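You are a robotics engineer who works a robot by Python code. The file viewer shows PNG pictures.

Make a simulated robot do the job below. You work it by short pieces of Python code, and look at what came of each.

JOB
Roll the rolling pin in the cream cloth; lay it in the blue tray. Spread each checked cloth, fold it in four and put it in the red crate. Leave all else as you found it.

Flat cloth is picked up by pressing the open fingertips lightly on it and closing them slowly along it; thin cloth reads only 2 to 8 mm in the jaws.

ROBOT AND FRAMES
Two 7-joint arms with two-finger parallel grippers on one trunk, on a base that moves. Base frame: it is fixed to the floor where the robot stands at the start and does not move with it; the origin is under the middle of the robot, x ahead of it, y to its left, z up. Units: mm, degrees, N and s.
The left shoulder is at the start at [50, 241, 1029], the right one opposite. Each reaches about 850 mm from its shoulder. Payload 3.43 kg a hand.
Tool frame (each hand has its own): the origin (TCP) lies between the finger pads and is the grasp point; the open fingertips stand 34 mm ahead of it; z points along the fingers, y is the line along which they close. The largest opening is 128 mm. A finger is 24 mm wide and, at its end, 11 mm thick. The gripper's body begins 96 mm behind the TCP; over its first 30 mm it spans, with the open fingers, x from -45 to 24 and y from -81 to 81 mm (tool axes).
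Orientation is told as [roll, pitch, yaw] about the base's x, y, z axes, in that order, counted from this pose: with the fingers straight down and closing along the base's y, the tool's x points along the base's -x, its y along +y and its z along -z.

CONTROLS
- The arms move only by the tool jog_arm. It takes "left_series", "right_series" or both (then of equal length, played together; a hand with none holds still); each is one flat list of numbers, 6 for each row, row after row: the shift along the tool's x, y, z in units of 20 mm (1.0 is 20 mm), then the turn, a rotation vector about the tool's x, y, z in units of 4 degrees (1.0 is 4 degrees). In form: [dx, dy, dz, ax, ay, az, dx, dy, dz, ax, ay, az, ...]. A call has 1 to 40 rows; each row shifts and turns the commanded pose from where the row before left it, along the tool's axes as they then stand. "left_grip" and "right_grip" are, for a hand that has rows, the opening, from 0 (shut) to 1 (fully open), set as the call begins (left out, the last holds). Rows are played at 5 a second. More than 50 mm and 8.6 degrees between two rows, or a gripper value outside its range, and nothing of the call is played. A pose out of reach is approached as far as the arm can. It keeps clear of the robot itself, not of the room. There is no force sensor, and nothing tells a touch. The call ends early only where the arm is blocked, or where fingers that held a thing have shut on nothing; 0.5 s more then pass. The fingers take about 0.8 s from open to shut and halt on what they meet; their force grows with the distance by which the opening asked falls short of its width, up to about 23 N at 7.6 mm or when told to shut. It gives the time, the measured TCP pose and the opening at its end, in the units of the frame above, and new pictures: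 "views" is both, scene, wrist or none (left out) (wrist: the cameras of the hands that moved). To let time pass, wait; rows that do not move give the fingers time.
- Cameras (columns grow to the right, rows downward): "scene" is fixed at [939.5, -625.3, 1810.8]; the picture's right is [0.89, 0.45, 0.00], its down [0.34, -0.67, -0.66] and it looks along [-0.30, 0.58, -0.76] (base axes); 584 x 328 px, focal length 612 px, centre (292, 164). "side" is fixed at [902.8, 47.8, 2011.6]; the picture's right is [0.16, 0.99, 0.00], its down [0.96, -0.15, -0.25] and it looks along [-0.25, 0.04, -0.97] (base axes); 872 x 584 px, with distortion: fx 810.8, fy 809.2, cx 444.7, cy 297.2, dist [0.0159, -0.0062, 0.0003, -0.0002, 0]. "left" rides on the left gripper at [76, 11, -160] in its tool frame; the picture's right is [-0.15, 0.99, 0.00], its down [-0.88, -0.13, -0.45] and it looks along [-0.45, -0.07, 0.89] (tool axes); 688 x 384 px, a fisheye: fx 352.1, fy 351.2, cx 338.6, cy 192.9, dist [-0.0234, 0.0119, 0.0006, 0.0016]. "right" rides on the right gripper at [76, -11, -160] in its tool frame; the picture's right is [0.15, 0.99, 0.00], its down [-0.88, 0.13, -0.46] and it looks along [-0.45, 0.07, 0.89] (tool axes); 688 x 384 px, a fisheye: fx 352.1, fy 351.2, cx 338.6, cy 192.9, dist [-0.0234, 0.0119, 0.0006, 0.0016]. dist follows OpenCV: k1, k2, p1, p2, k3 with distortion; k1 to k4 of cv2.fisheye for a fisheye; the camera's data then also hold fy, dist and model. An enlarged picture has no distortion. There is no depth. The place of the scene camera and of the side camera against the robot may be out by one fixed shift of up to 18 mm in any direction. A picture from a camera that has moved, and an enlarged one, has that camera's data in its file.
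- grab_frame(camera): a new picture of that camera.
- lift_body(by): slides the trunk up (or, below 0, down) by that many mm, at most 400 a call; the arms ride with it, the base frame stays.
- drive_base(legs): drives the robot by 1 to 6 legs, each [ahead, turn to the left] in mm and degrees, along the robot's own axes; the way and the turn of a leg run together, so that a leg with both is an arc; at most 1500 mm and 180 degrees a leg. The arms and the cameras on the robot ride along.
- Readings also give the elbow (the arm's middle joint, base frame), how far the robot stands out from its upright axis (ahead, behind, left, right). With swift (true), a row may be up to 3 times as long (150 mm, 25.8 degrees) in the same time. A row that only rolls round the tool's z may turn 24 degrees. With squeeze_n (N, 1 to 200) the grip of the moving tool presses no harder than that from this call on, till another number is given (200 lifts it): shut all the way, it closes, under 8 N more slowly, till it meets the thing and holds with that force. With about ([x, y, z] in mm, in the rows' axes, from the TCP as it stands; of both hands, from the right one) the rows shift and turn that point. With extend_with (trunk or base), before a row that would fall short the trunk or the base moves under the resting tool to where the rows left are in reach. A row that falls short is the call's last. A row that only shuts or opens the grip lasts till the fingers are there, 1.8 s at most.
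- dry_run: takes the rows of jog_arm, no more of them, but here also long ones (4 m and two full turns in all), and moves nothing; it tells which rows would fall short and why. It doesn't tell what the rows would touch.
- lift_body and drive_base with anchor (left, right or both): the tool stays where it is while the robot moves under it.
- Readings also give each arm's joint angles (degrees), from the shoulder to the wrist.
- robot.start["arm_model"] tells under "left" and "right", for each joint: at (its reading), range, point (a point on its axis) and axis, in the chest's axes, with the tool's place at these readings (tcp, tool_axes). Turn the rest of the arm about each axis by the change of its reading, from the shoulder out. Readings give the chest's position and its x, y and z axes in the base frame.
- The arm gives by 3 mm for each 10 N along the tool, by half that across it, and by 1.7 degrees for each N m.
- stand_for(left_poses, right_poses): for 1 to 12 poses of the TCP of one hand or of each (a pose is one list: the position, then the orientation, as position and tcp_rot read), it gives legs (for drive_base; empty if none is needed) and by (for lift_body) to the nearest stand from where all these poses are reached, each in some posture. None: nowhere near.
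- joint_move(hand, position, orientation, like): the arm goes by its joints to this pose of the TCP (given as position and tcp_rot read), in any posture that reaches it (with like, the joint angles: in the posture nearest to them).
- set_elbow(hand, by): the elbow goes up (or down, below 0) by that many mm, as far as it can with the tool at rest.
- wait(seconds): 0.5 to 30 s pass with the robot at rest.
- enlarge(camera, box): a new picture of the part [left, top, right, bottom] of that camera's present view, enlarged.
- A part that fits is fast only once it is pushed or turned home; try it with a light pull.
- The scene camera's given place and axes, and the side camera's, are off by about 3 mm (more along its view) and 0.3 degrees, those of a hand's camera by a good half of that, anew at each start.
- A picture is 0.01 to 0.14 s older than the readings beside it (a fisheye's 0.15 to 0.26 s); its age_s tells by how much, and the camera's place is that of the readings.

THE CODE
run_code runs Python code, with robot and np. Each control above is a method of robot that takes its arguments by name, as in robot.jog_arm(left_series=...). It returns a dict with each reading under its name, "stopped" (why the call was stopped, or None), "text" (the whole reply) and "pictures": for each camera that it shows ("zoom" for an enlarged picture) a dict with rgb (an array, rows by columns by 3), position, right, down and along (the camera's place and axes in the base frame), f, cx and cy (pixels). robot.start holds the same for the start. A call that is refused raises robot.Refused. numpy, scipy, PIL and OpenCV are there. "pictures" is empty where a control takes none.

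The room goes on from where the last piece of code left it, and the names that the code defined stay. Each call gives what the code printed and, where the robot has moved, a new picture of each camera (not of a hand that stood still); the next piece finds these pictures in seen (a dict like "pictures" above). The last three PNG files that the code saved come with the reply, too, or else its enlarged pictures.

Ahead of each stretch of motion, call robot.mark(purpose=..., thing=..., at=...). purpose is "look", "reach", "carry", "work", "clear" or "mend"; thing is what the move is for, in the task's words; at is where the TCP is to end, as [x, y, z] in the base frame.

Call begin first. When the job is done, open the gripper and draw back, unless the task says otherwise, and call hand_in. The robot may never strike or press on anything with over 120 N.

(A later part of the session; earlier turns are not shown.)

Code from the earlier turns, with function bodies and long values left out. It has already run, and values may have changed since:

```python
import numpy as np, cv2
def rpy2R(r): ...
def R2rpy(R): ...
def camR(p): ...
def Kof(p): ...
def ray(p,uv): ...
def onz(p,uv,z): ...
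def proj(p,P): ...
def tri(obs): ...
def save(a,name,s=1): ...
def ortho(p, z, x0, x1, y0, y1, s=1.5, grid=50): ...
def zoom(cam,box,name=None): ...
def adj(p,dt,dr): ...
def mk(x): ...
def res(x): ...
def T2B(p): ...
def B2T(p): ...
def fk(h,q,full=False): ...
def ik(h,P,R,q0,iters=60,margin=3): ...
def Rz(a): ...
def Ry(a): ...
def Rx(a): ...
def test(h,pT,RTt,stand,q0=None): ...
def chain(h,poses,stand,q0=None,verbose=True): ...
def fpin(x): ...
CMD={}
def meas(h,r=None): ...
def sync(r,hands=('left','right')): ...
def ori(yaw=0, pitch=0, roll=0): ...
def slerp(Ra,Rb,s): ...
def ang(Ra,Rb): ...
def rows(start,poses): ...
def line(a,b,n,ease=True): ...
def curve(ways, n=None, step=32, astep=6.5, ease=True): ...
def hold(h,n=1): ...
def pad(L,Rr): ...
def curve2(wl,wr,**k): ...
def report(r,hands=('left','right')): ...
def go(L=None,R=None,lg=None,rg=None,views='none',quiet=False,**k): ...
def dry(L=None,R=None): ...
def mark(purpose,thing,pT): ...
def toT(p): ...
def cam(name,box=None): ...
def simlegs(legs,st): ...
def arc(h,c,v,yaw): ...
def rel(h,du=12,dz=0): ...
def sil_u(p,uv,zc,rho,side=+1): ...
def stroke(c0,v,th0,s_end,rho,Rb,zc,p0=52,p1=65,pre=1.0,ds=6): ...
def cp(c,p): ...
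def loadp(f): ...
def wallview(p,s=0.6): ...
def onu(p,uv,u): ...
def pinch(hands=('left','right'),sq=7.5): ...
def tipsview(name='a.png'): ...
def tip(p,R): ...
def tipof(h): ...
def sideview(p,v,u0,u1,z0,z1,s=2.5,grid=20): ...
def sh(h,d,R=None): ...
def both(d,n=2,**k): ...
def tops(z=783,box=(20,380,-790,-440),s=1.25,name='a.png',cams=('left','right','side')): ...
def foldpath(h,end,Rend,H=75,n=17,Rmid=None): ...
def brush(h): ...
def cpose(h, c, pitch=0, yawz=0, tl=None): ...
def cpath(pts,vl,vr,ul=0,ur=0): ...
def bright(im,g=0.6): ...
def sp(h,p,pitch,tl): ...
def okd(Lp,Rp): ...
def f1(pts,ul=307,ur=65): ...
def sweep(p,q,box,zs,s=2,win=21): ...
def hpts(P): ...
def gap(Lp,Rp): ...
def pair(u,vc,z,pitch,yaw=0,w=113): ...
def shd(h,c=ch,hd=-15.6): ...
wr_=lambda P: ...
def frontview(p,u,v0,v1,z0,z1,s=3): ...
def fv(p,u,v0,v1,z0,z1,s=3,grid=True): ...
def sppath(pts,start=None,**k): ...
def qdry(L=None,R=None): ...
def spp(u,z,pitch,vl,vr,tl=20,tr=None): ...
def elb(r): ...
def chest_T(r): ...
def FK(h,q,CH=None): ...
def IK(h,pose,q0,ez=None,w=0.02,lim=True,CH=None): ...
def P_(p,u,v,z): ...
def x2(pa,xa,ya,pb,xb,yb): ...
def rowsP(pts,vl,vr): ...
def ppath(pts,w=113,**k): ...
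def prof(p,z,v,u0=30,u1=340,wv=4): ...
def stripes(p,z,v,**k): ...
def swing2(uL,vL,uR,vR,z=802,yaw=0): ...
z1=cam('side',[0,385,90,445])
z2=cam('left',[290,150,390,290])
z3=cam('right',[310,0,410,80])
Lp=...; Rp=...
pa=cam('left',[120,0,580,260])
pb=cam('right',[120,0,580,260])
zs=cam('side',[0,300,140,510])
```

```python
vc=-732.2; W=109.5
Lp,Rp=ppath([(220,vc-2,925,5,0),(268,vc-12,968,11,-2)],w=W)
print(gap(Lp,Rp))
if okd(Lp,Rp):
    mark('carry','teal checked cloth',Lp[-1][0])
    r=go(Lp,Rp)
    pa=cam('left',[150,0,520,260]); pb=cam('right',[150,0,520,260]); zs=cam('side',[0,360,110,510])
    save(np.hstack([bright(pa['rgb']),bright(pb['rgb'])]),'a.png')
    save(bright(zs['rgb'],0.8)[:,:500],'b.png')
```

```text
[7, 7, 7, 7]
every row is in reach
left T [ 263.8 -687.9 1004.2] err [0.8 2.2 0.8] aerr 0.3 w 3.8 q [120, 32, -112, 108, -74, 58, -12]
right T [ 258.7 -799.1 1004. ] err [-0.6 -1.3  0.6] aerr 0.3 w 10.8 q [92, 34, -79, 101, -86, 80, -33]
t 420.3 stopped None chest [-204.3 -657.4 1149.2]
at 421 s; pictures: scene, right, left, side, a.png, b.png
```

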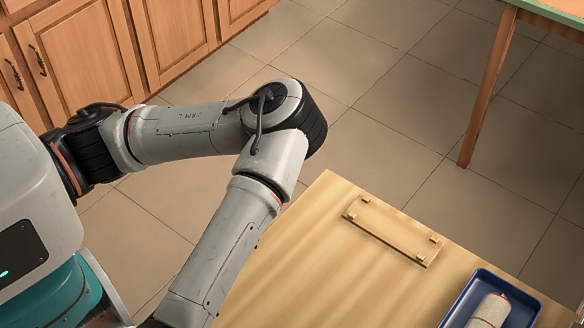

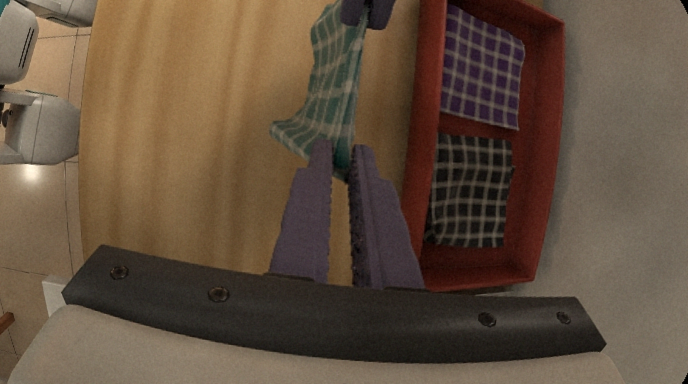

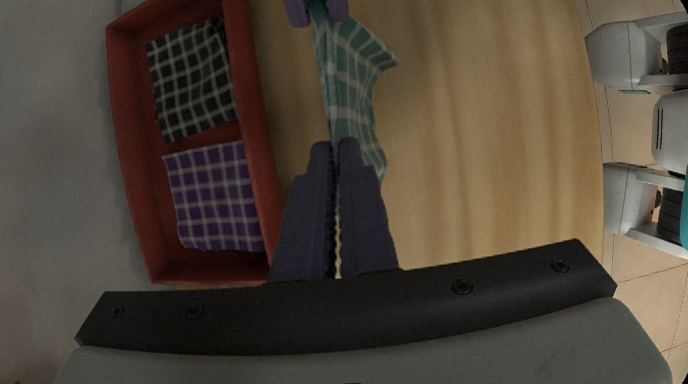

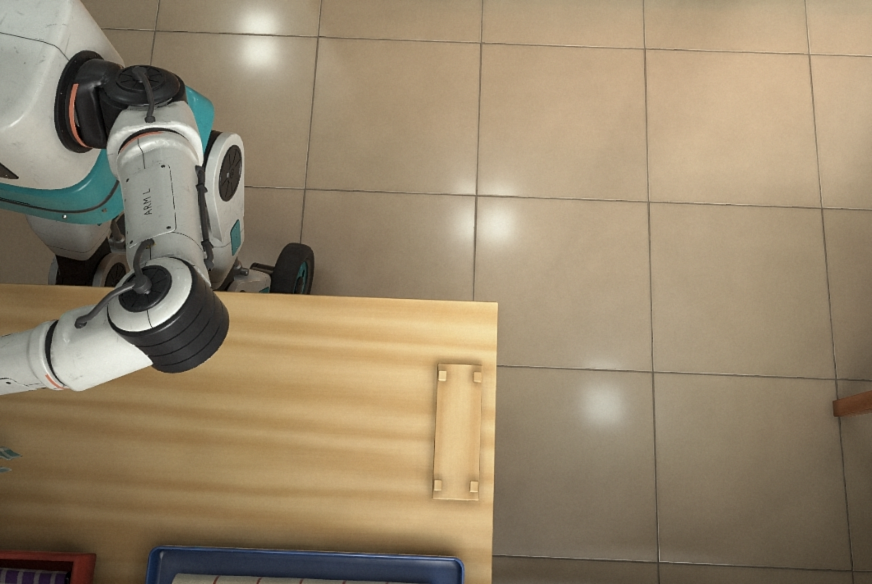

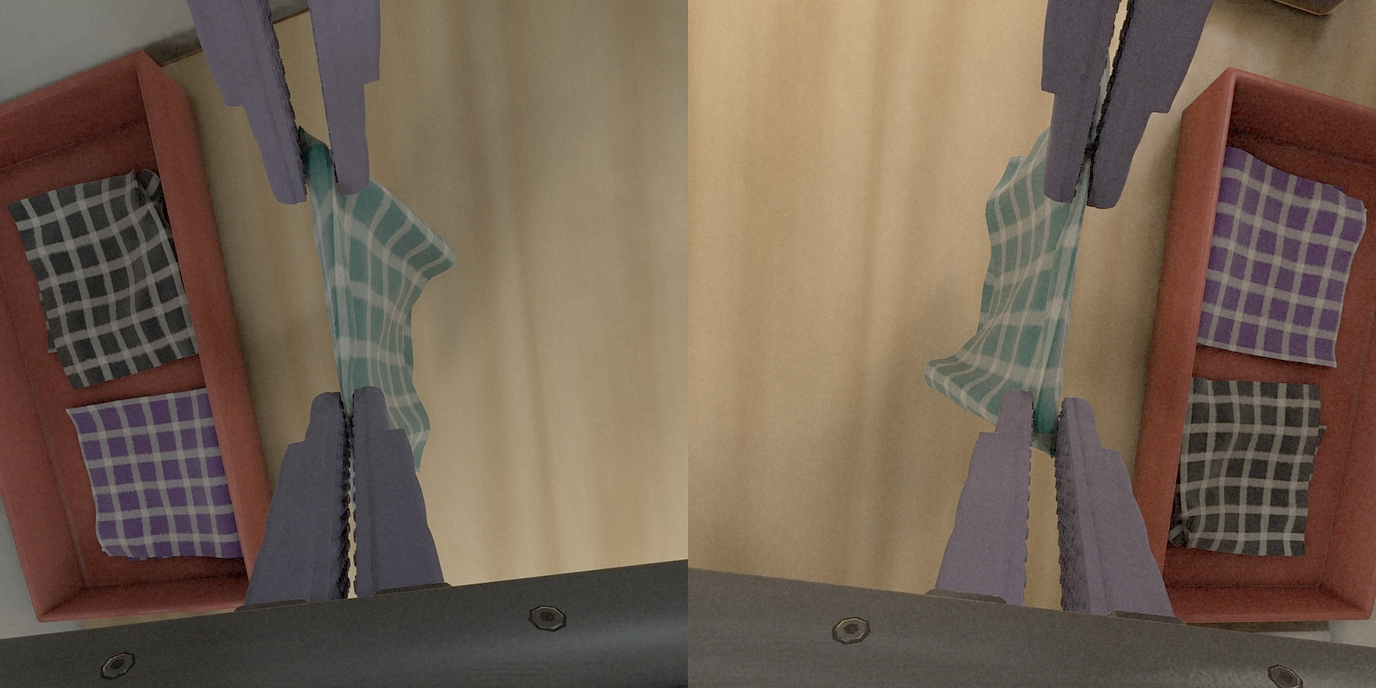

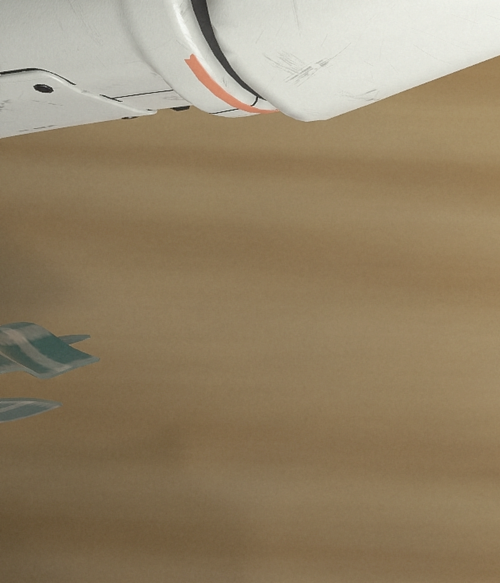

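```python
print('flare',tri([(pa,(453,263)),(pb,(237,375))]))
print('notch',tri([(pa,(412,310)),(pb,(293,335))]))
print('upper near corner',tri([(pa,(418,470)),(zs,(100,360))]))
print('lower near corner',tri([(pb,(322,160)),(zs,(90,337))]))
print('side rays at z',[np.round(onz(zs,[x],z)[0]) for x in [(100,360),(90,337),(60,404)] for z in (850,865)])
print('blk',[np.round(onz(pa,[x],795)[0]) for x in [(10,205),(75,387),(200,352),(160,175)]])
VC=-835
dz=8
carry=[(340,-775,985,18,-2),(425,VC+12,982,26,0),(505,VC,956,35,0),(560,VC,914+dz+4,41,0)]
Lp,Rp=ppath(carry,w=W)
lay=[(565,908,42.5),(570,900,44),(571,897,44),(571,896,44),(571,896,44),(551,888.5,41),(521,875,35),(492,852,27.5),(468,824,19.5),(453,806,14),(448,800,12)]
PP=[pair(u,VC,z+dz,p,0,W) for u,z,p in lay]
print(len(Lp),qdry(Lp+[p[0] for p in PP],Rp+[p[1] for p in PP]))
```

```text
flare (array([ 222.8, -776.3,  831.9]), [0.9, 0.9])
notch (array([ 250.5, -749.9,  864.8]), [0.9, 0.9])
upper near corner (array([ 260.3, -655.1,  857.7]), [1.4, 1.4])
lower near corner (array([ 255.3, -654.7,  868.9]), [3.8, 3.8])
side rays at z [array([ 259., -659.,  850.]), array([ 259., -651.,  865.]), array([ 251., -664.,  850.]), array([ 251., -656.,  865.]), array([ 275., -670.,  850.]), array([ 275., -662.,  865.])]
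blk [array([ 565., -907.,  795.]), array([ 548., -755.,  795.]), array([ 425., -761.,  795.]), array([ 427., -894.,  795.])]
11 every row is in reach
at 422 s; pictures: scene, side
```

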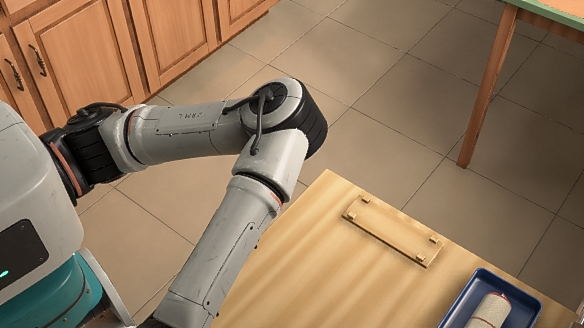

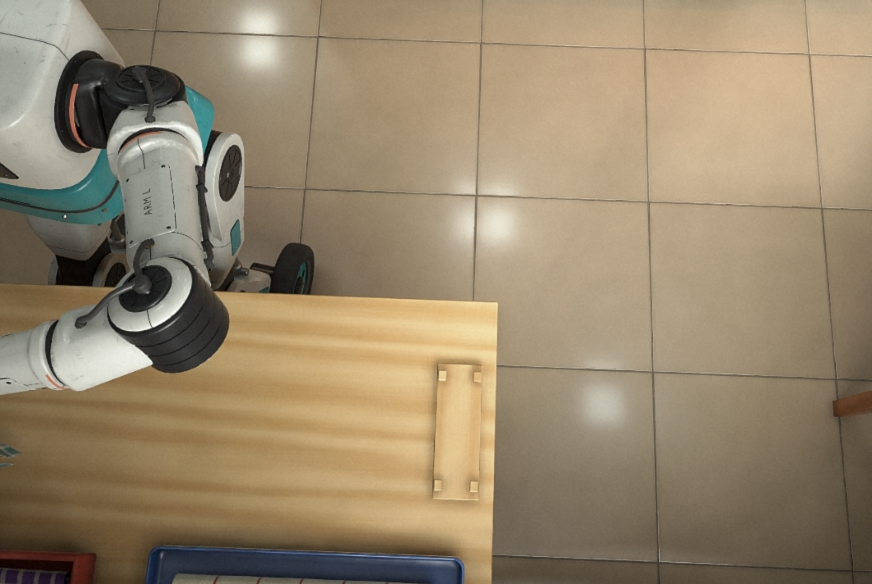

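```python
VC=-835
carry=[(335,-772,995,18,-2),(420,VC+16,1000,27,0),(500,VC,978,36,0),(562,VC,952,44,0)]
Lp,Rp=ppath(carry,w=W)
print(len(Lp),gap(Lp,Rp))
if okd(Lp,Rp):
    mark('carry','teal checked cloth',pair(448,VC,808,12,0,W)[0][0])
    r=go(Lp,Rp)
    print(elb(r))
    pa=cam('left',[200,0,600,280]); pb=cam('right',[90,0,490,280])
    save(np.hstack([bright(pa['rgb']),bright(pb['rgb'])]),'a.png')
```

```text
10 [7, 7, 7, 6, 6, 6, 7, 7, 7, 7]
every row is in reach
left T [ 537.2 -778.8  977.6] err [ 0.3  2.3 -0.3] aerr 0.4 w 3.8 q [101, 4, -119, 52, -97, 38, -25]
right T [ 536.6 -890.1  978.1] err [-0.3 -1.3  0.2] aerr 0.3 w 10.8 q [84, 15, -75, 42, -94, 48, -86]
t 424.1 stopped None chest [-204.3 -657.5 1150.9]
{'left': array([ 190., -483., 1203.]), 'right': array([   87., -1022.,  1122.])}
at 424 s; pictures: scene, right, left, side, a.png
```

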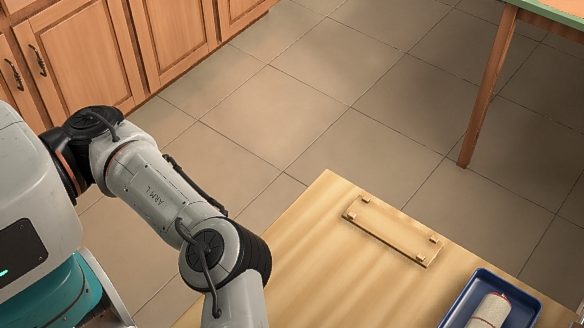

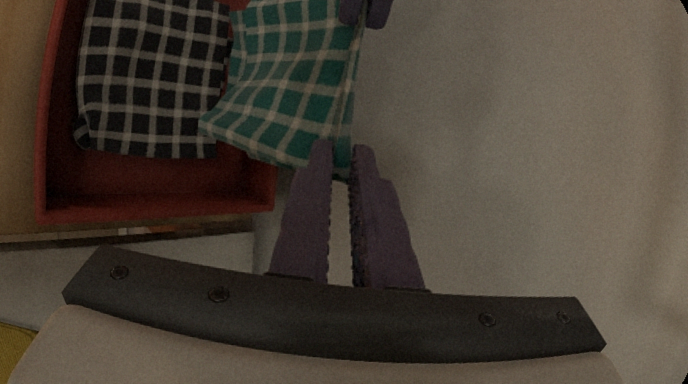

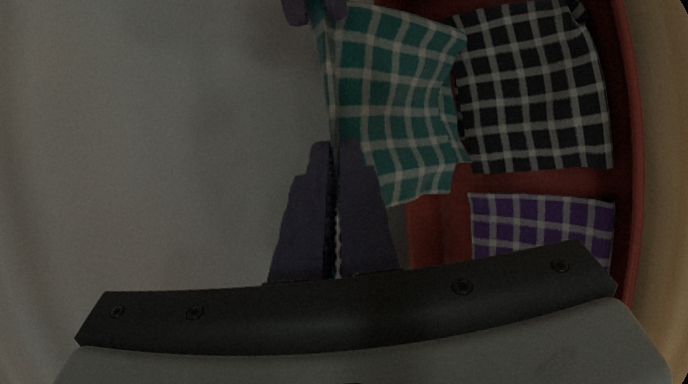

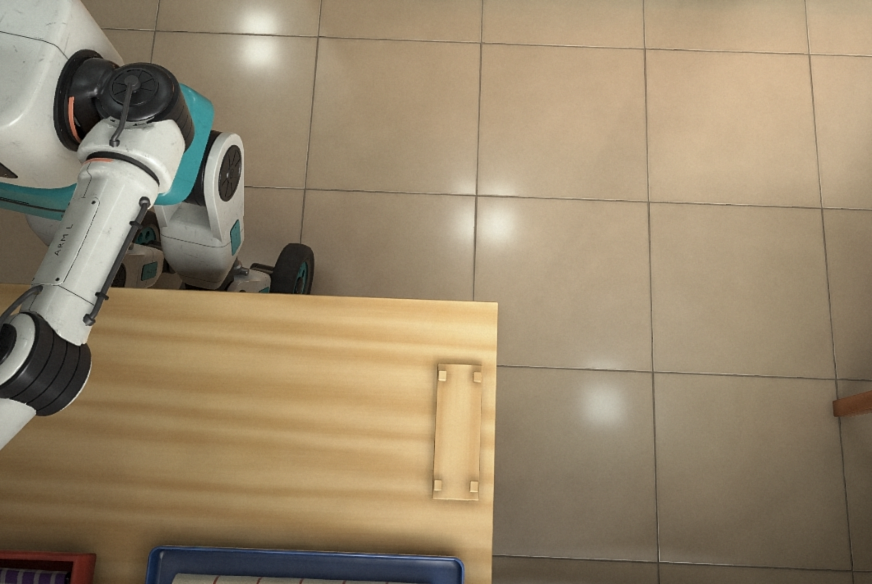

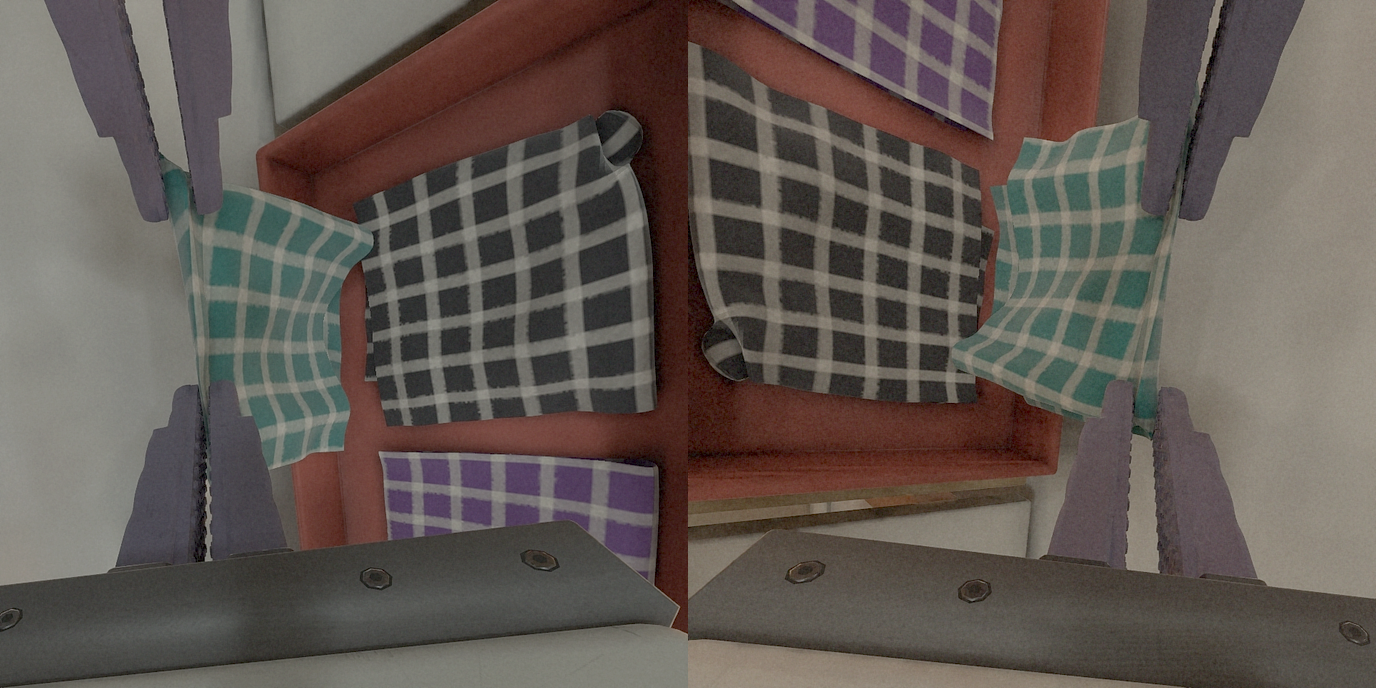

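```python
print('flare',tri([(pa,(372,245)),(pb,(953-688,352))]))
print('notch',tri([(pa,(328,310)),(pb,(1010-688,275))]))
print('inner corner',tri([(pa,(350,408)),(pb,(992-688,186))]))
print('outer corner',tri([(pa,(343,448)),(pb,(1025-688,139))]))
print('blk far R',tri([(pa,(356,205)),(pb,(975-688,401))]))
print('blk far L',tri([(pa,(385,425)),(pb,(981-688,168))]))
print('blk curl',tri([(pa,(620,135)),(pb,(722-688,352))]))
print('blk mid',tri([(pa,(522,265)),(pb,(828-688,285))]))
```

```text
flare (array([ 529.7, -866.1,  831.1]), [3.1, 3.1])
notch (array([ 522.8, -827.6,  898.4]), [2.4, 2.4])
inner corner (array([ 537. , -775.8,  854.2]), [5.9, 5.9])
outer corner (array([ 543. , -752.3,  864.5]), [1.6, 1.6])
blk far R (array([ 548.8, -895.8,  816.6]), [0.7, 0.7])
blk far L (array([ 541.2, -757.5,  817.2]), [0.4, 0.4])
blk curl (array([ 428.2, -880.7,  813.5]), [0.1, 0.1])
blk mid (array([ 470.7, -839.8,  792.6]), [1.8, 1.8])
at 424 s; pictures: none, as the robot has not moved
```

```python
print('rim corner',tri([(pa,(257,150)),(pb,(1057-688,472))]))
print('floor corner',tri([(pa,(313,178)),(pb,(1015-688,447))]))
print('purple corner',tri([(pa,(380,452)),(pb,(992-688,139))]))
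print('blk near L',tri([(pa,(655,410)),(pb,(690-688,45))]))
for p in (pa,pb): print(np.round(p['position']),p['f'],p['cx'],p['cy'],p['rgb'].shape,p.get('age_s'))
save(np.hstack([ortho(dict(p,rgb=bright(p['rgb'])),798,400,620,-950,-720,s=2.5,grid=50) for p in (pa,pb)]),'a.png')
```

```text
rim corner (array([ 588.8, -935.8,  857.9]), [1.3, 1.3])
floor corner (array([ 588.1, -929.7,  802.1]), [2.9, 2.9])
purple corner (array([ 546.4, -739.2,  817.1]), [0.6, 0.6])
blk near L (array([ 417.8, -761.1,  816.4]), [1.5, 1.5])
[ 408. -803. 1096.] 442.0 208.6 450.5 (688, 688, 3) 0.201
[ 407. -866. 1097.] 451.2 452.0 449.4 (688, 688, 3) 0.194
at 424 s; pictures: a.png
```

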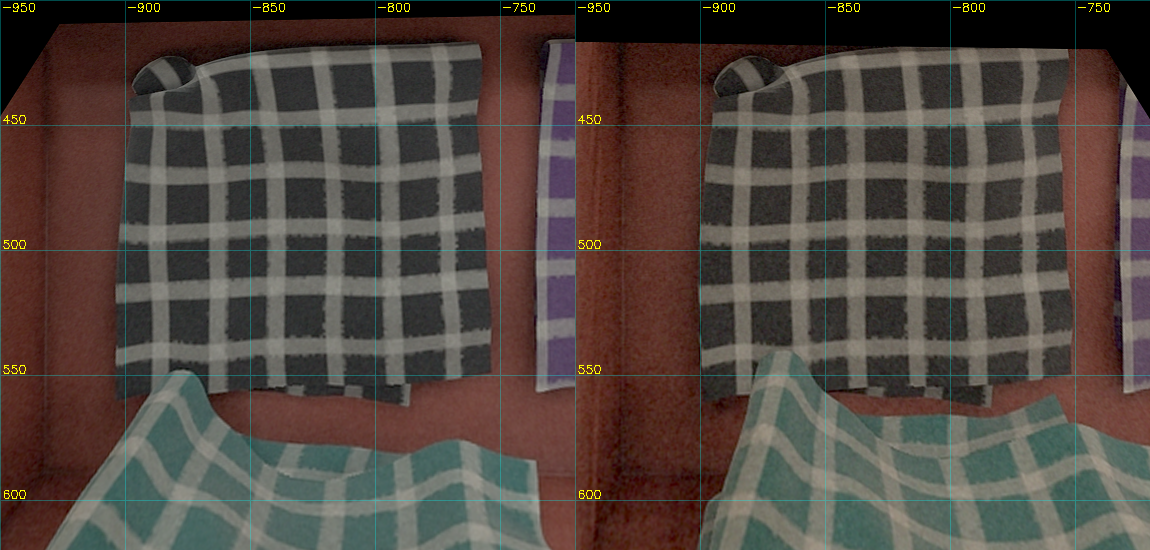

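```python
def pend(us,zs_,w0=11,zeta=0.2,wf=16,k=1.45):
    dt=0.002; T=0.2*(len(us)-1)+0.6; t=np.arange(0,T,dt); tk=0.2*np.arange(len(us))
    U=np.interp(t,tk,us); Z=np.interp(t,tk,zs_)
    x,xd,z,zd,th,thd=us[0],0,zs_[0],0,0,0; out=[]
    for i in range(len(t)):
        a=wf*wf*(U[i]-x)-2*wf*xd; b=wf*wf*(Z[i]-z)-2*wf*zd
        thdd=-k*a-w0*w0*(1+b/9810)*th-2*zeta*w0*(thd+0.3*xd)
        xd+=a*dt;x+=xd*dt;zd+=b*dt;z+=zd*dt;thd+=thdd*dt;th+=thd*dt; out.append((t[i],x,z,th))
    return np.array(out)
def show(us,zs_,zt=(935,920,905,890)):
    for w0 in (9.5,11,13):
        o=pend(us,zs_,w0); s=''
        for z in zt:
            i=np.argmax(o[:,2]<z); s+=' z%d: hand %.0f rel %+.0f |'%(z,o[i,1],o[i,3])
        print(w0,s,'max',np.round(o[:,3].max()))
print('fold1 ref'); show([-668,-668,-661,-634,-668,-700,-729,-752,-765],[918,917,911,909,889,862,832,807,793],zt=(900,890,880,870))
for us,zs_ in [([562,542,572,530,495,470,455,448],[952,950,947,925,885,848,822,810]),
               ([562,535,535,573,530,495,470,455,448],[952,950,948,944,922,885,848,822,810]),
               ([562,530,545,573,530,495,470,455,448],[952,950,948,942,920,885,848,822,810]),
               ([562,528,573,528,492,468,454,448],[952,950,942,920,885,848,822,810]),
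               ([562,573,530,495,470,455,448],[952,944,922,885,848,822,810])]:
    print(us); show(us,zs_)
```

```text
fold1 ref
9.5  z900: hand -651 rel +21 | z890: hand -665 rel +29 | z880: hand -678 rel +21 | z870: hand -690 rel +6 | max 30.0
11  z900: hand -651 rel +21 | z890: hand -665 rel +22 | z880: hand -678 rel +10 | z870: hand -690 rel -3 | max 25.0
13  z900: hand -651 rel +19 | z890: hand -665 rel +13 | z880: hand -678 rel +0 | z870: hand -690 rel -7 | max 20.0
[562, 542, 572, 530, 495, 470, 455, 448]
9.5  z935: hand 547 rel +20 | z920: hand 528 rel +32 | z905: hand 513 rel +22 | z890: hand 500 rel +4 | max 32.0
11  z935: hand 547 rel +24 | z920: hand 528 rel +26 | z905: hand 513 rel +9 | z890: hand 500 rel -8 | max 30.0
13  z935: hand 547 rel +25 | z920: hand 528 rel +14 | z905: hand 513 rel -4 | z890: hand 500 rel -12 | max 26.0
[562, 535, 535, 573, 530, 495, 470, 455, 448]
9.5  z935: hand 552 rel +26 | z920: hand 531 rel +43 | z905: hand 515 rel +25 | z890: hand 501 rel -1 | max 44.0
11  z935: hand 552 rel +30 | z920: hand 531 rel +30 | z905: hand 515 rel +6 | z890: hand 501 rel -14 | max 37.0
13  z935: hand 552 rel +26 | z920: hand 531 rel +13 | z905: hand 515 rel -6 | z890: hand 501 rel -12 | max 27.0
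[562, 530, 545, 573, 530, 495, 470, 455, 448]
9.5  z935: hand 556 rel +27 | z920: hand 533 rel +42 | z905: hand 516 rel +20 | z890: hand 501 rel -5 | max 43.0
11  z935: hand 556 rel +29 | z920: hand 533 rel +26 | z905: hand 516 rel +2 | z890: hand 501 rel -15 | max 35.0
13  z935: hand 556 rel +23 | z920: hand 533 rel +10 | z905: hand 516 rel -6 | z890: hand 501 rel -9 | max 24.0
[562, 528, 573, 528, 492, 468, 454, 448]
9.5  z935: hand 553 rel +1 | z920: hand 531 rel +39 | z905: hand 514 rel +33 | z890: hand 499 rel +9 | max 40.0
11  z935: hand 553 rel +12 | z920: hand 531 rel +38 | z905: hand 514 rel +18 | z890: hand 499 rel -8 | max 38.0
13  z935: hand 553 rel +22 | z920: hand 531 rel +26 | z905: hand 514 rel -2 | z890: hand 499 rel -16 | max 34.0
[562, 573, 530, 495, 470, 455, 448]
9.5  z935: hand 554 rel +19 | z920: hand 532 rel +24 | z905: hand 515 rel +12 | z890: hand 501 rel -3 | max 25.0
11  z935: hand 554 rel +18 | z920: hand 532 rel +17 | z905: hand 515 rel +3 | z890: hand 501 rel -8 | max 21.0
13  z935: hand 554 rel +17 | z920: hand 532 rel +9 | z905: hand 515 rel -3 | z890: hand 501 rel -8 | max 17.0
at 424 s; pictures: none, as the robot has not moved
```

```python
def pair2(u,vc,zl,zr,p,dur=0,w=109.5): return cpose('left',(u,vc+w/2,zl),p),cpose('right',(u+dur,vc-w/2,zr),p)
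rows_=[(537,934,950,41,0,109),(572,915,938,44,0,108.3),(535,897,920,38,-2,108.3),(503,878,899,31,-5,108.5),(477,850,866,23,-8,108.8),(461,825,833,16,-10,109),(454,812,813,12,-10,109),(452,809.5,809.5,10,-10,109)]
PP=[pair2(u,VC,zl,zr,p,du,w) for u,zl,zr,p,du,w in rows_]
Lp,Rp=[p[0] for p in PP],[p[1] for p in PP]
print(gap(Lp,Rp)); print(qdry(Lp,Rp))
print([round(float(np.linalg.norm(a[0]-b[0]))) for a,b in zip([CMD['left']]+Lp,Lp)])
# clearance of the hand model to the crate's near and right rim
for h,P in (('L',Lp),('R',Rp)):
    o=[]
    for q in P:
        X=hpts(q); m=X[:,2]<858
        o.append((int(X[m,0].min()),int(X[m,1].min())) if m.any() else None)
    print(h,o)
```

```text
[17, 22, 23, 22, 18, 14, 12, 11]
every row is in reach
[29, 39, 38, 33, 34, 26, 13, 2]
L [None, None, None, None, (438, -792), (412, -791), (407, -791), (406, -791)]
R [None, None, None, None, (430, -877), (402, -888), (397, -888), (396, -888)]
at 427 s; pictures: scene, side
```

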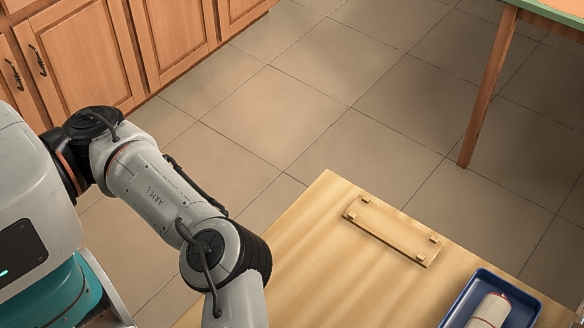

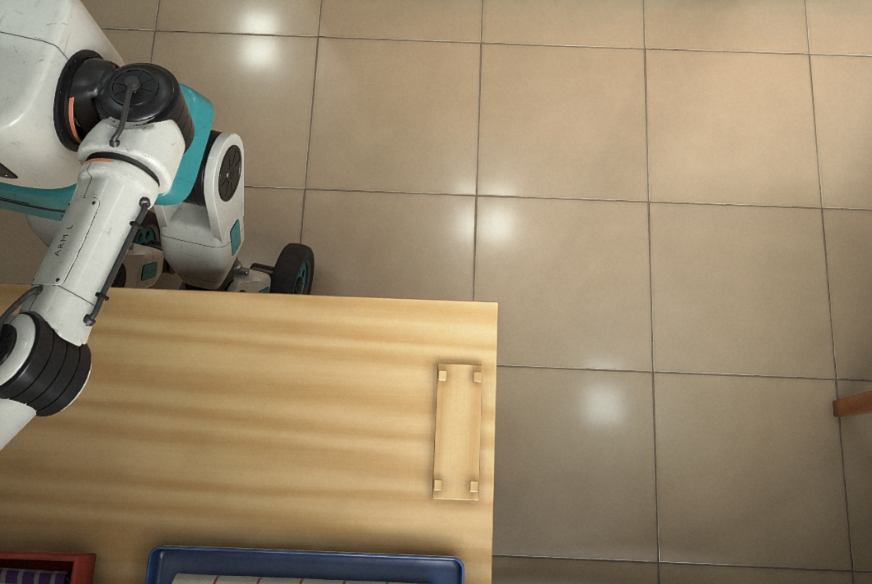

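```python
r=go(Lp,Rp)
pa=cam('left',[130,0,530,260]); pb=cam('right',[150,0,550,260])
save(np.hstack([ortho(dict(p,rgb=bright(p['rgb'])),806,400,620,-950,-700,s=2.5,grid=50) for p in (pa,pb)]),'a.png')
save(np.hstack([bright(pa['rgb']),bright(pb['rgb'])]),'b.png')
```

```text
left T [ 445.3 -778.7  844.9] err [-0.4  2.7 -0.1] aerr 0.4 w 3.8 q [87, -1, -108, 35, -71, 58, -48]
right T [ 435.1 -889.7  845.4] err [-0.7 -1.1  0.4] aerr 0.3 w 10.8 q [80, 7, -79, 26, -86, 74, -87]
t 429.8 stopped None chest [-204.3 -657.7 1148.7]
at 430 s; pictures: scene, right, left, side, a.png, b.png
```

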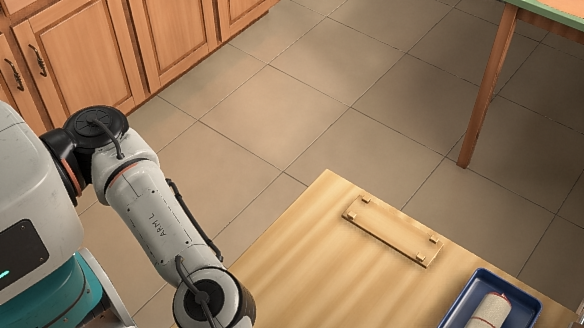

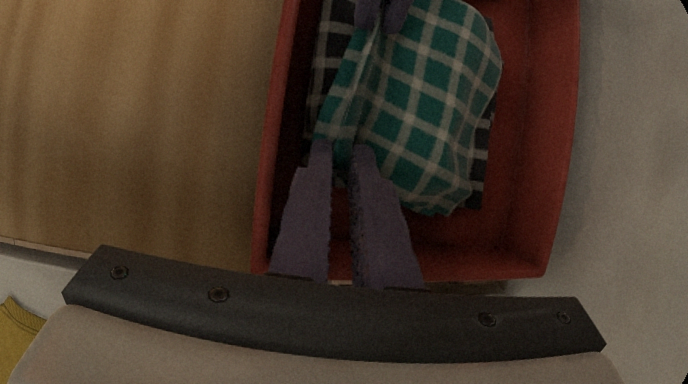

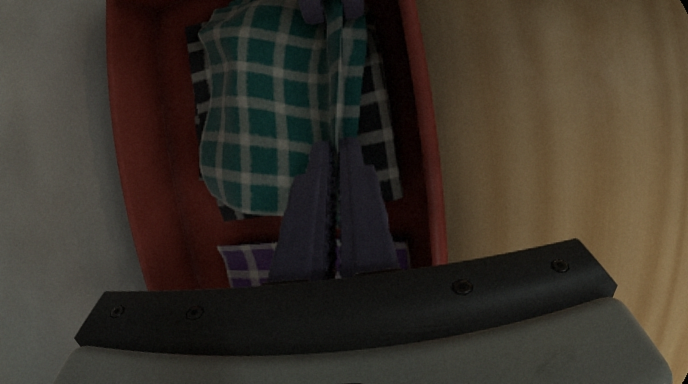

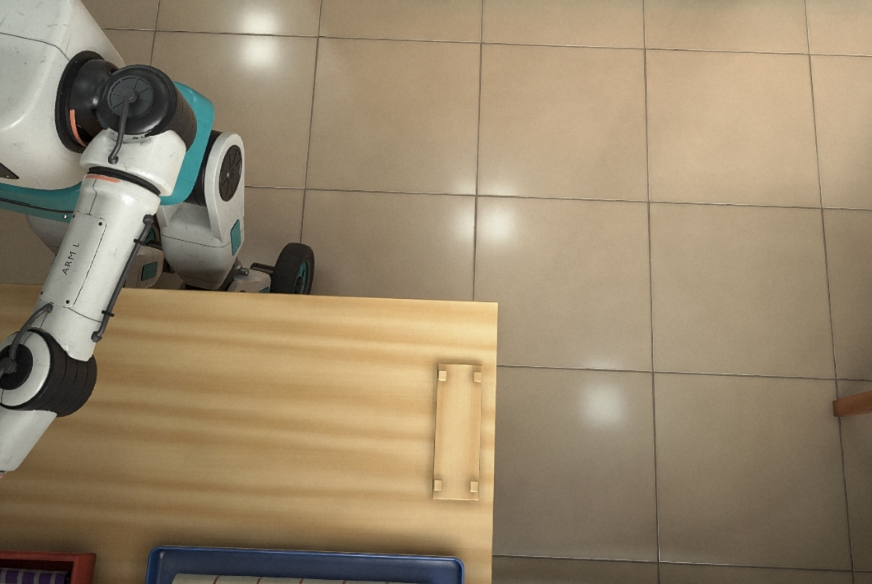

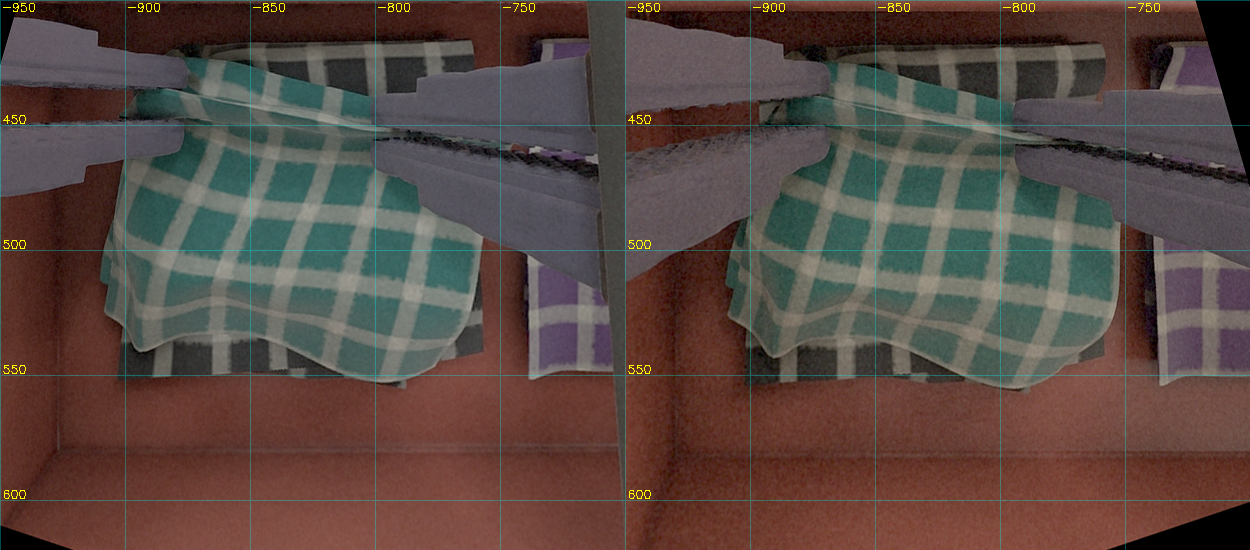

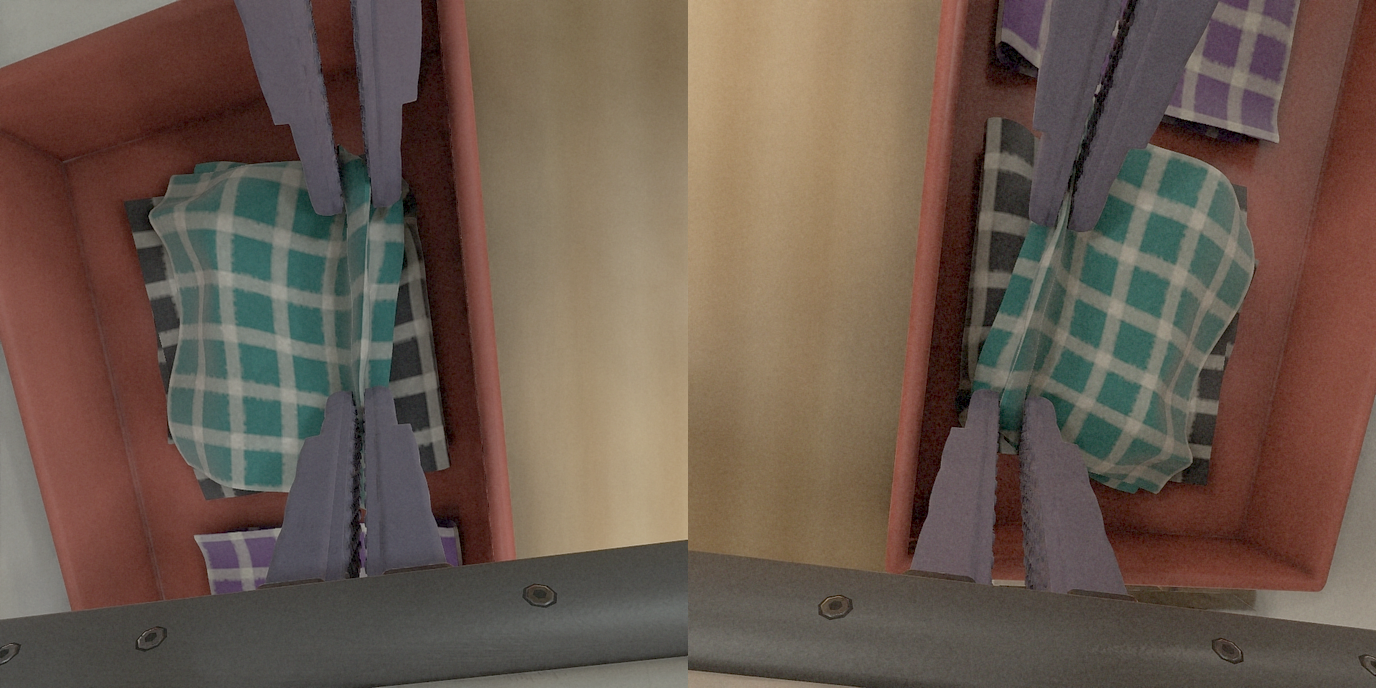

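```python
rows_=[(450,818,820,11,-8,109),(446,840,846,13,-6,109),(441,866,877,17,-4,108.8),(437,890,907,21,-2,108.5),(436,905,926,24,0,108.3),(436,910,932,25,0,108.3)]
PP=[pair2(u,VC,zl,zr,p,du,w) for u,zl,zr,p,du,w in rows_]
Lp,Rp=[p[0] for p in PP],[p[1] for p in PP]
if okd(Lp,Rp):
    mark('mend','teal checked cloth',Lp[-1][0])
    r=go(Lp,Rp)
    pa=cam('left',[170,0,570,280]); pb=cam('right',[120,0,520,280])
    save(np.hstack([bright(pa['rgb']),bright(pb['rgb'])]),'b.png')
```

```text
every row is in reach
left T [ 420.7 -779.8  942.8] err [-0.   2.   0.1] aerr 0.4 w 3.8 q [105, 10, -115, 72, -86, 48, -19]
right T [ 420.6 -889.3  964.5] err [-0.2 -1.1 -0.2] aerr 0.2 w 10.8 q [86, 28, -78, 68, -92, 68, -67]
t 431.4 stopped None chest [-204.2 -657.5 1148.7]
at 432 s; pictures: scene, right, left, side, b.png
```

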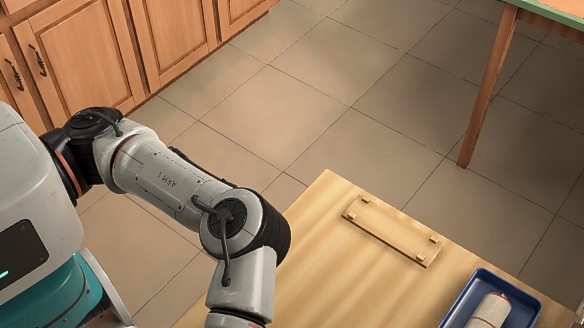

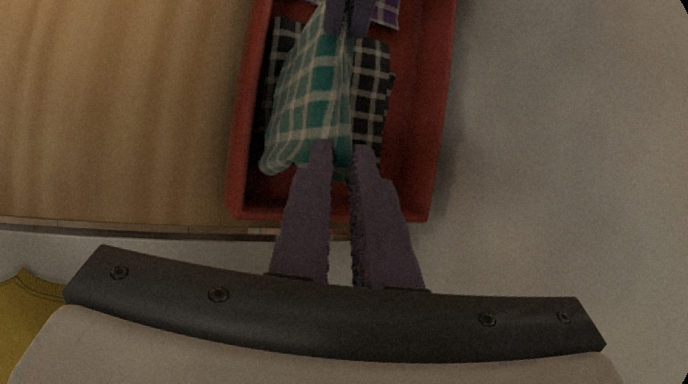

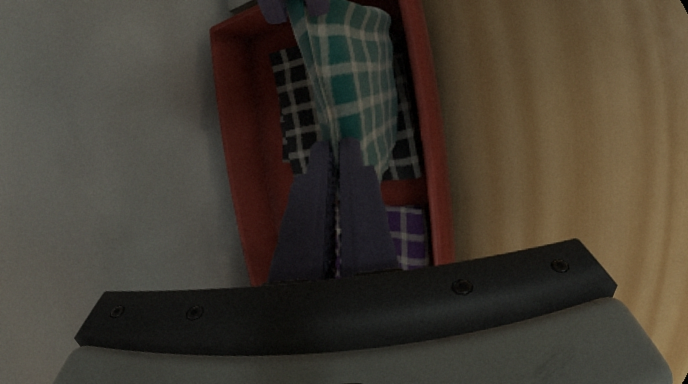

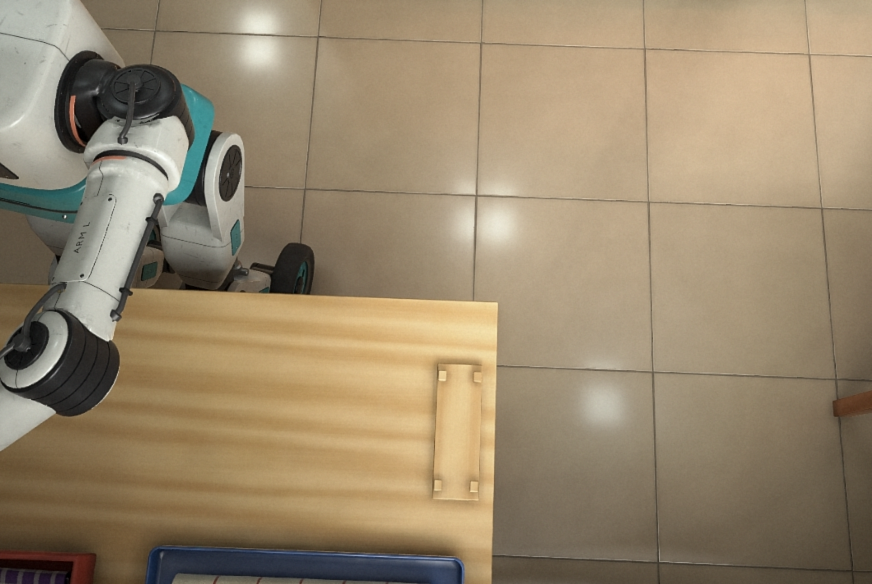

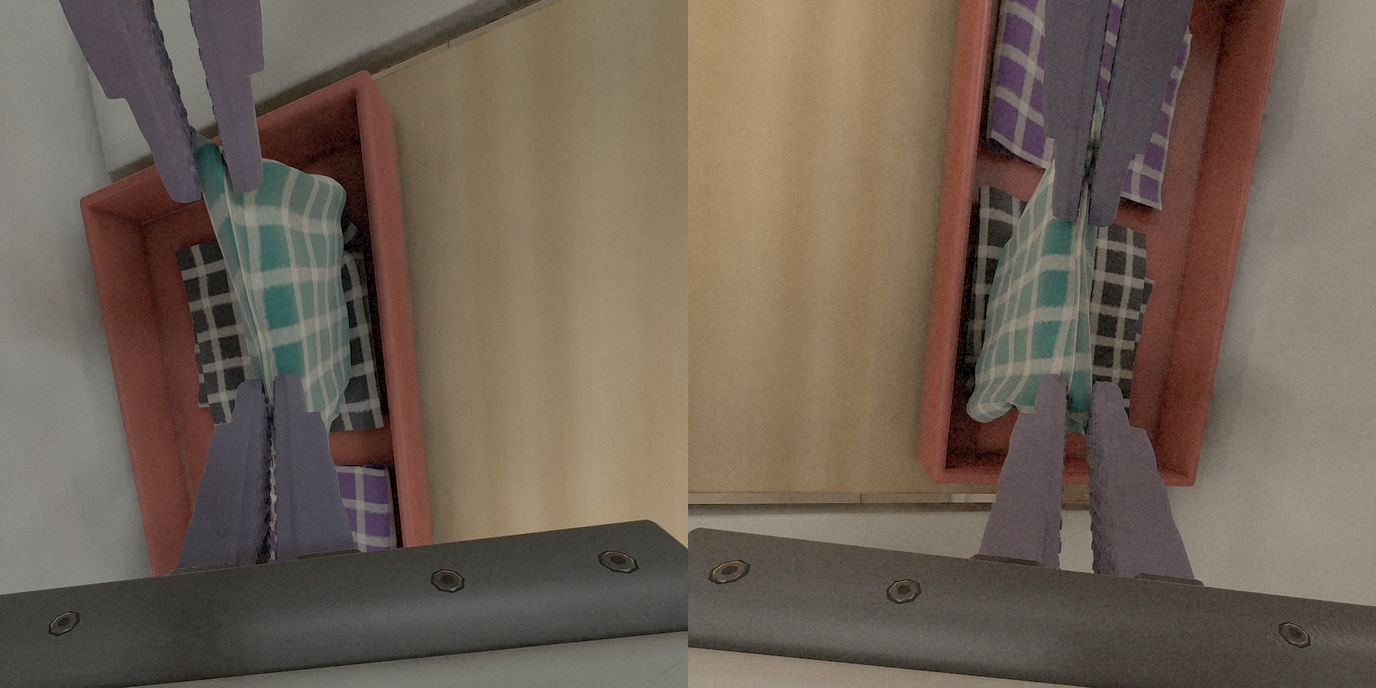

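```python
A=[pair2(*a) for a in [(444,VC,935,955,27,0,108.5),(490,VC,945,962,34,0,108.6),(545,VC,940,956,41,0,108.8),(568,VC,932,947,44,0,108.8)]]
Lp,Rp=curve2([CMD['left']]+[a[0] for a in A],[CMD['right']]+[a[1] for a in A],step=28)
if okd(Lp,Rp):
    mark('mend','teal checked cloth',Lp[-1][0])
    r=go(Lp,Rp)
    pa=cam('left',[200,0,600,280]); pb=cam('right',[90,0,490,280])
    save(np.hstack([bright(pa['rgb']),bright(pb['rgb'])]),'b.png')
```

```text
every row is in reach
left T [ 543.5 -778.9  956.9] err [ 0.5  2.6 -1. ] aerr 0.6 w 3.8 q [99, 3, -119, 49, -96, 36, -27]
right T [ 542.5 -889.1  973.3] err [-0.4 -0.6  0.4] aerr 0.2 w 10.8 q [83, 13, -73, 38, -94, 49, -89]
t 433.7 stopped None chest [-204.3 -657.4 1149. ]
at 434 s; pictures: scene, right, left, side, b.png
```

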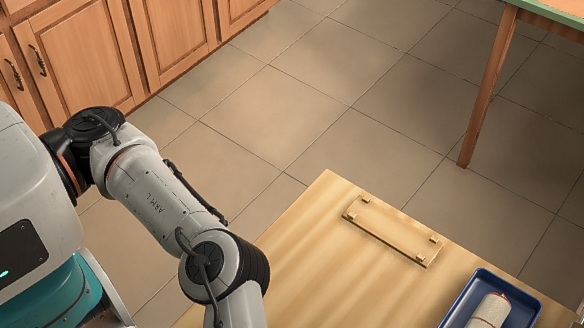

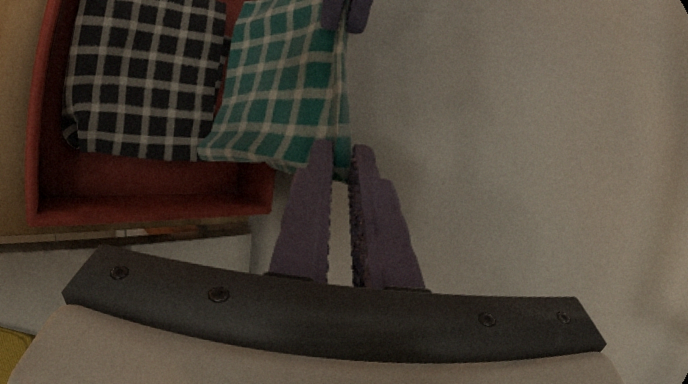

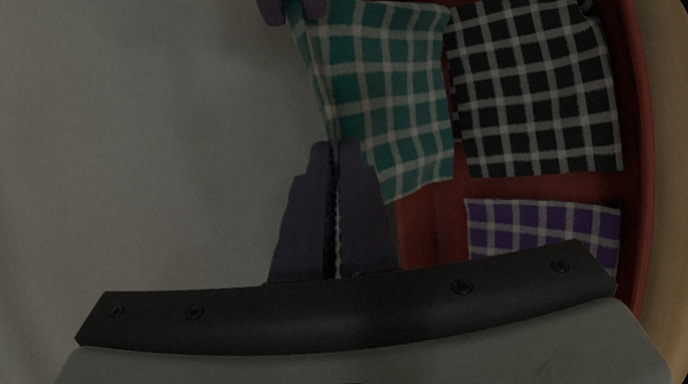

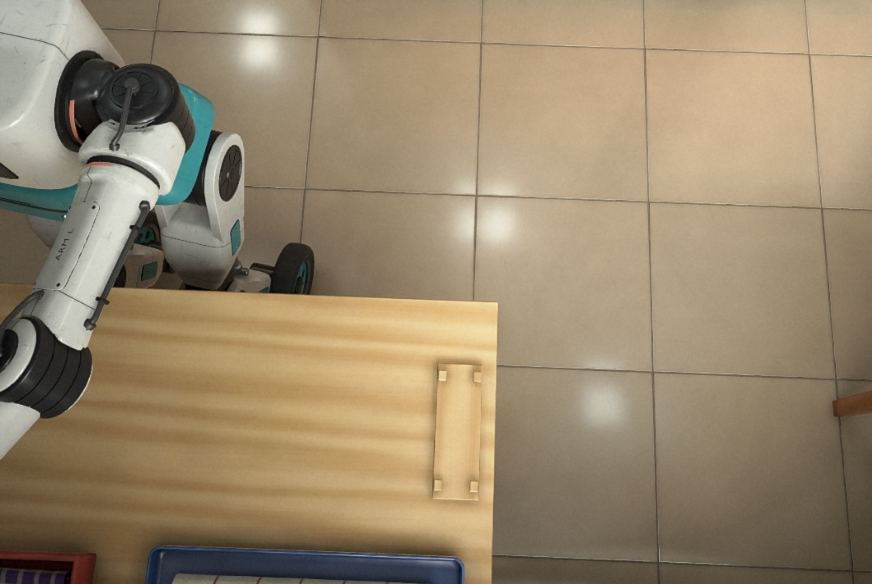

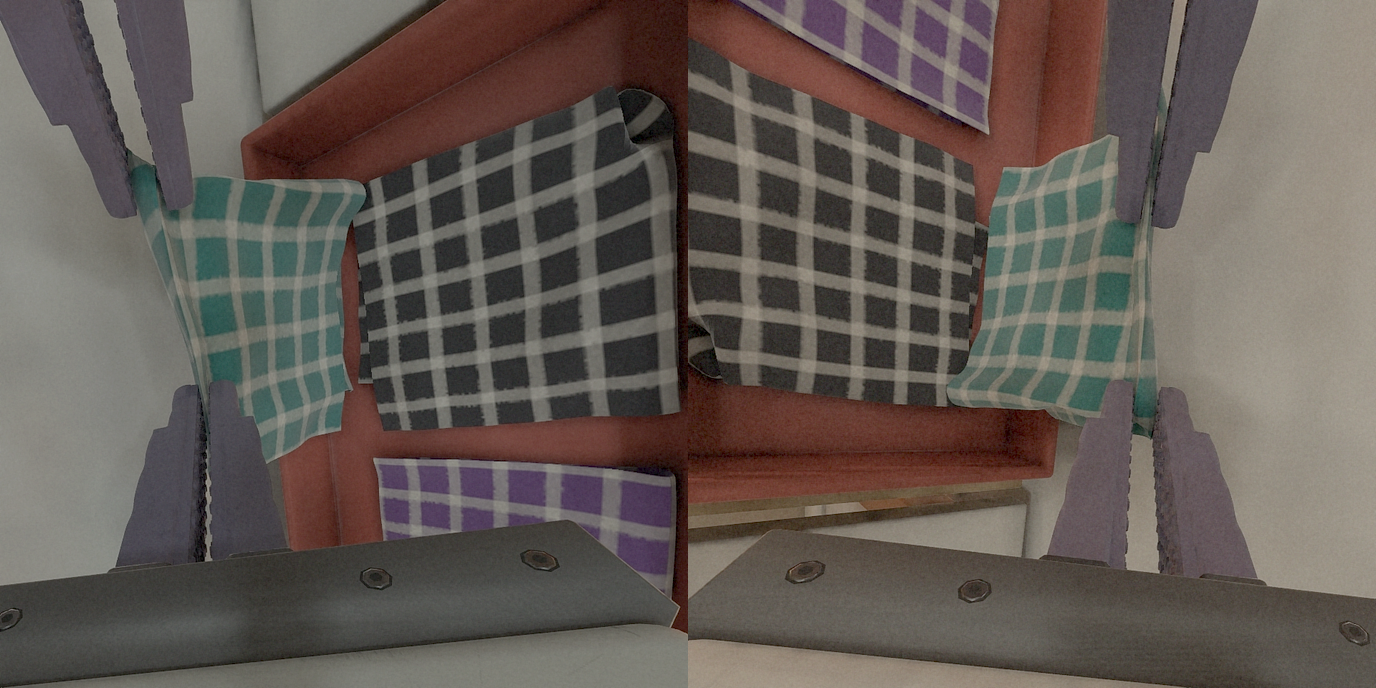

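```python
def tric(a,b,k=1.04):
    P,res=tri([(pa,a),(pb,(b[0]-688,b[1]))]); c=0.5*(np.array(pa['position'])+np.array(pb['position'])); return np.round(c+(P-c)*k,1),res
print('flare',tric((364,188),(947,390)))
print('edge mid',tric((340,290),(985,285)))
print('outer corner',tric((340,430),(1003,168)))
print('left edge kink',tric((305,440),(1045,167)))
print('blk far L',tric((384,430),(974,165)))
print('purple',tric((374,459),(988,134)))
print('rim',tric((242,140),(1052,477)))
```

```text
flare (array([ 528.2, -889.3,  833.1]), [0.8, 0.8])
edge mid (array([ 521.4, -834. ,  880.1]), [0.6, 0.6])
outer corner (array([ 549.5, -762.6,  839.5]), [3.1, 3.1])
left edge kink (array([ 563.3, -759.9,  857.9]), [2.1, 2.1])
blk far L (array([ 545.9, -754.5,  801. ]), [1.3, 1.3])
purple (array([ 550.8, -736.5,  807.1]), [0.8, 0.8])
rim (array([ 601. , -943.6,  840.6]), [1.2, 1.2])
at 434 s; pictures: none, as the robot has not moved
```

```python
def wz(zl,zr,du,L=109.8): return float(np.sqrt(L*L-(zl-zr)**2-du*du))
def layrows(rs,VC,L=109.8):
    PP=[pair2(u,VC,zl,zr,p,du,wz(zl,zr,du,L)) for u,zl,zr,p,du in rs]; return [p[0] for p in PP],[p[1] for p in PP]
rs=[(571,926,942,45,1),(574,915,933,46,4),(576,906,925,46.5,5),(576,903,922,46.5,5),(571,902,921,45.5,5),(560,900.5,920.5,43.5,4),(546,899,919.5,41,2),(530,896,917,37.5,0),(515,892,913.5,34.5,-1),(507,888.5,911,33,-2)]
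Lp,Rp=layrows(rs,VC); print(gap(Lp,Rp))
if okd(Lp,Rp):
    mark('carry','teal checked cloth',pair(448,VC,808,12,0,W)[0][0])
    r=go(Lp,Rp)
    pa=cam('left',[170,0,570,280]); pb=cam('right',[120,0,520,280])
    save(np.hstack([bright(pa['rgb']),bright(pb['rgb'])]),'b.png')
```

```text
[17, 18, 16, 16, 17, 18, 21, 21, 22, 23]
every row is in reach
left T [ 488.  -779.8  918.6] err [ 0.6  2.4 -0.1] aerr 0.5 w 3.8 q [98, 6, -117, 58, -92, 42, -25]
right T [ 484.7 -888.6  940.4] err [-0.6 -0.8 -0.8] aerr 0.2 w 10.8 q [82, 21, -77, 53, -95, 57, -77]
t 439.0 stopped None chest [-204.  -657.4 1149. ]
at 439 s; pictures: scene, right, left, side, b.png
```

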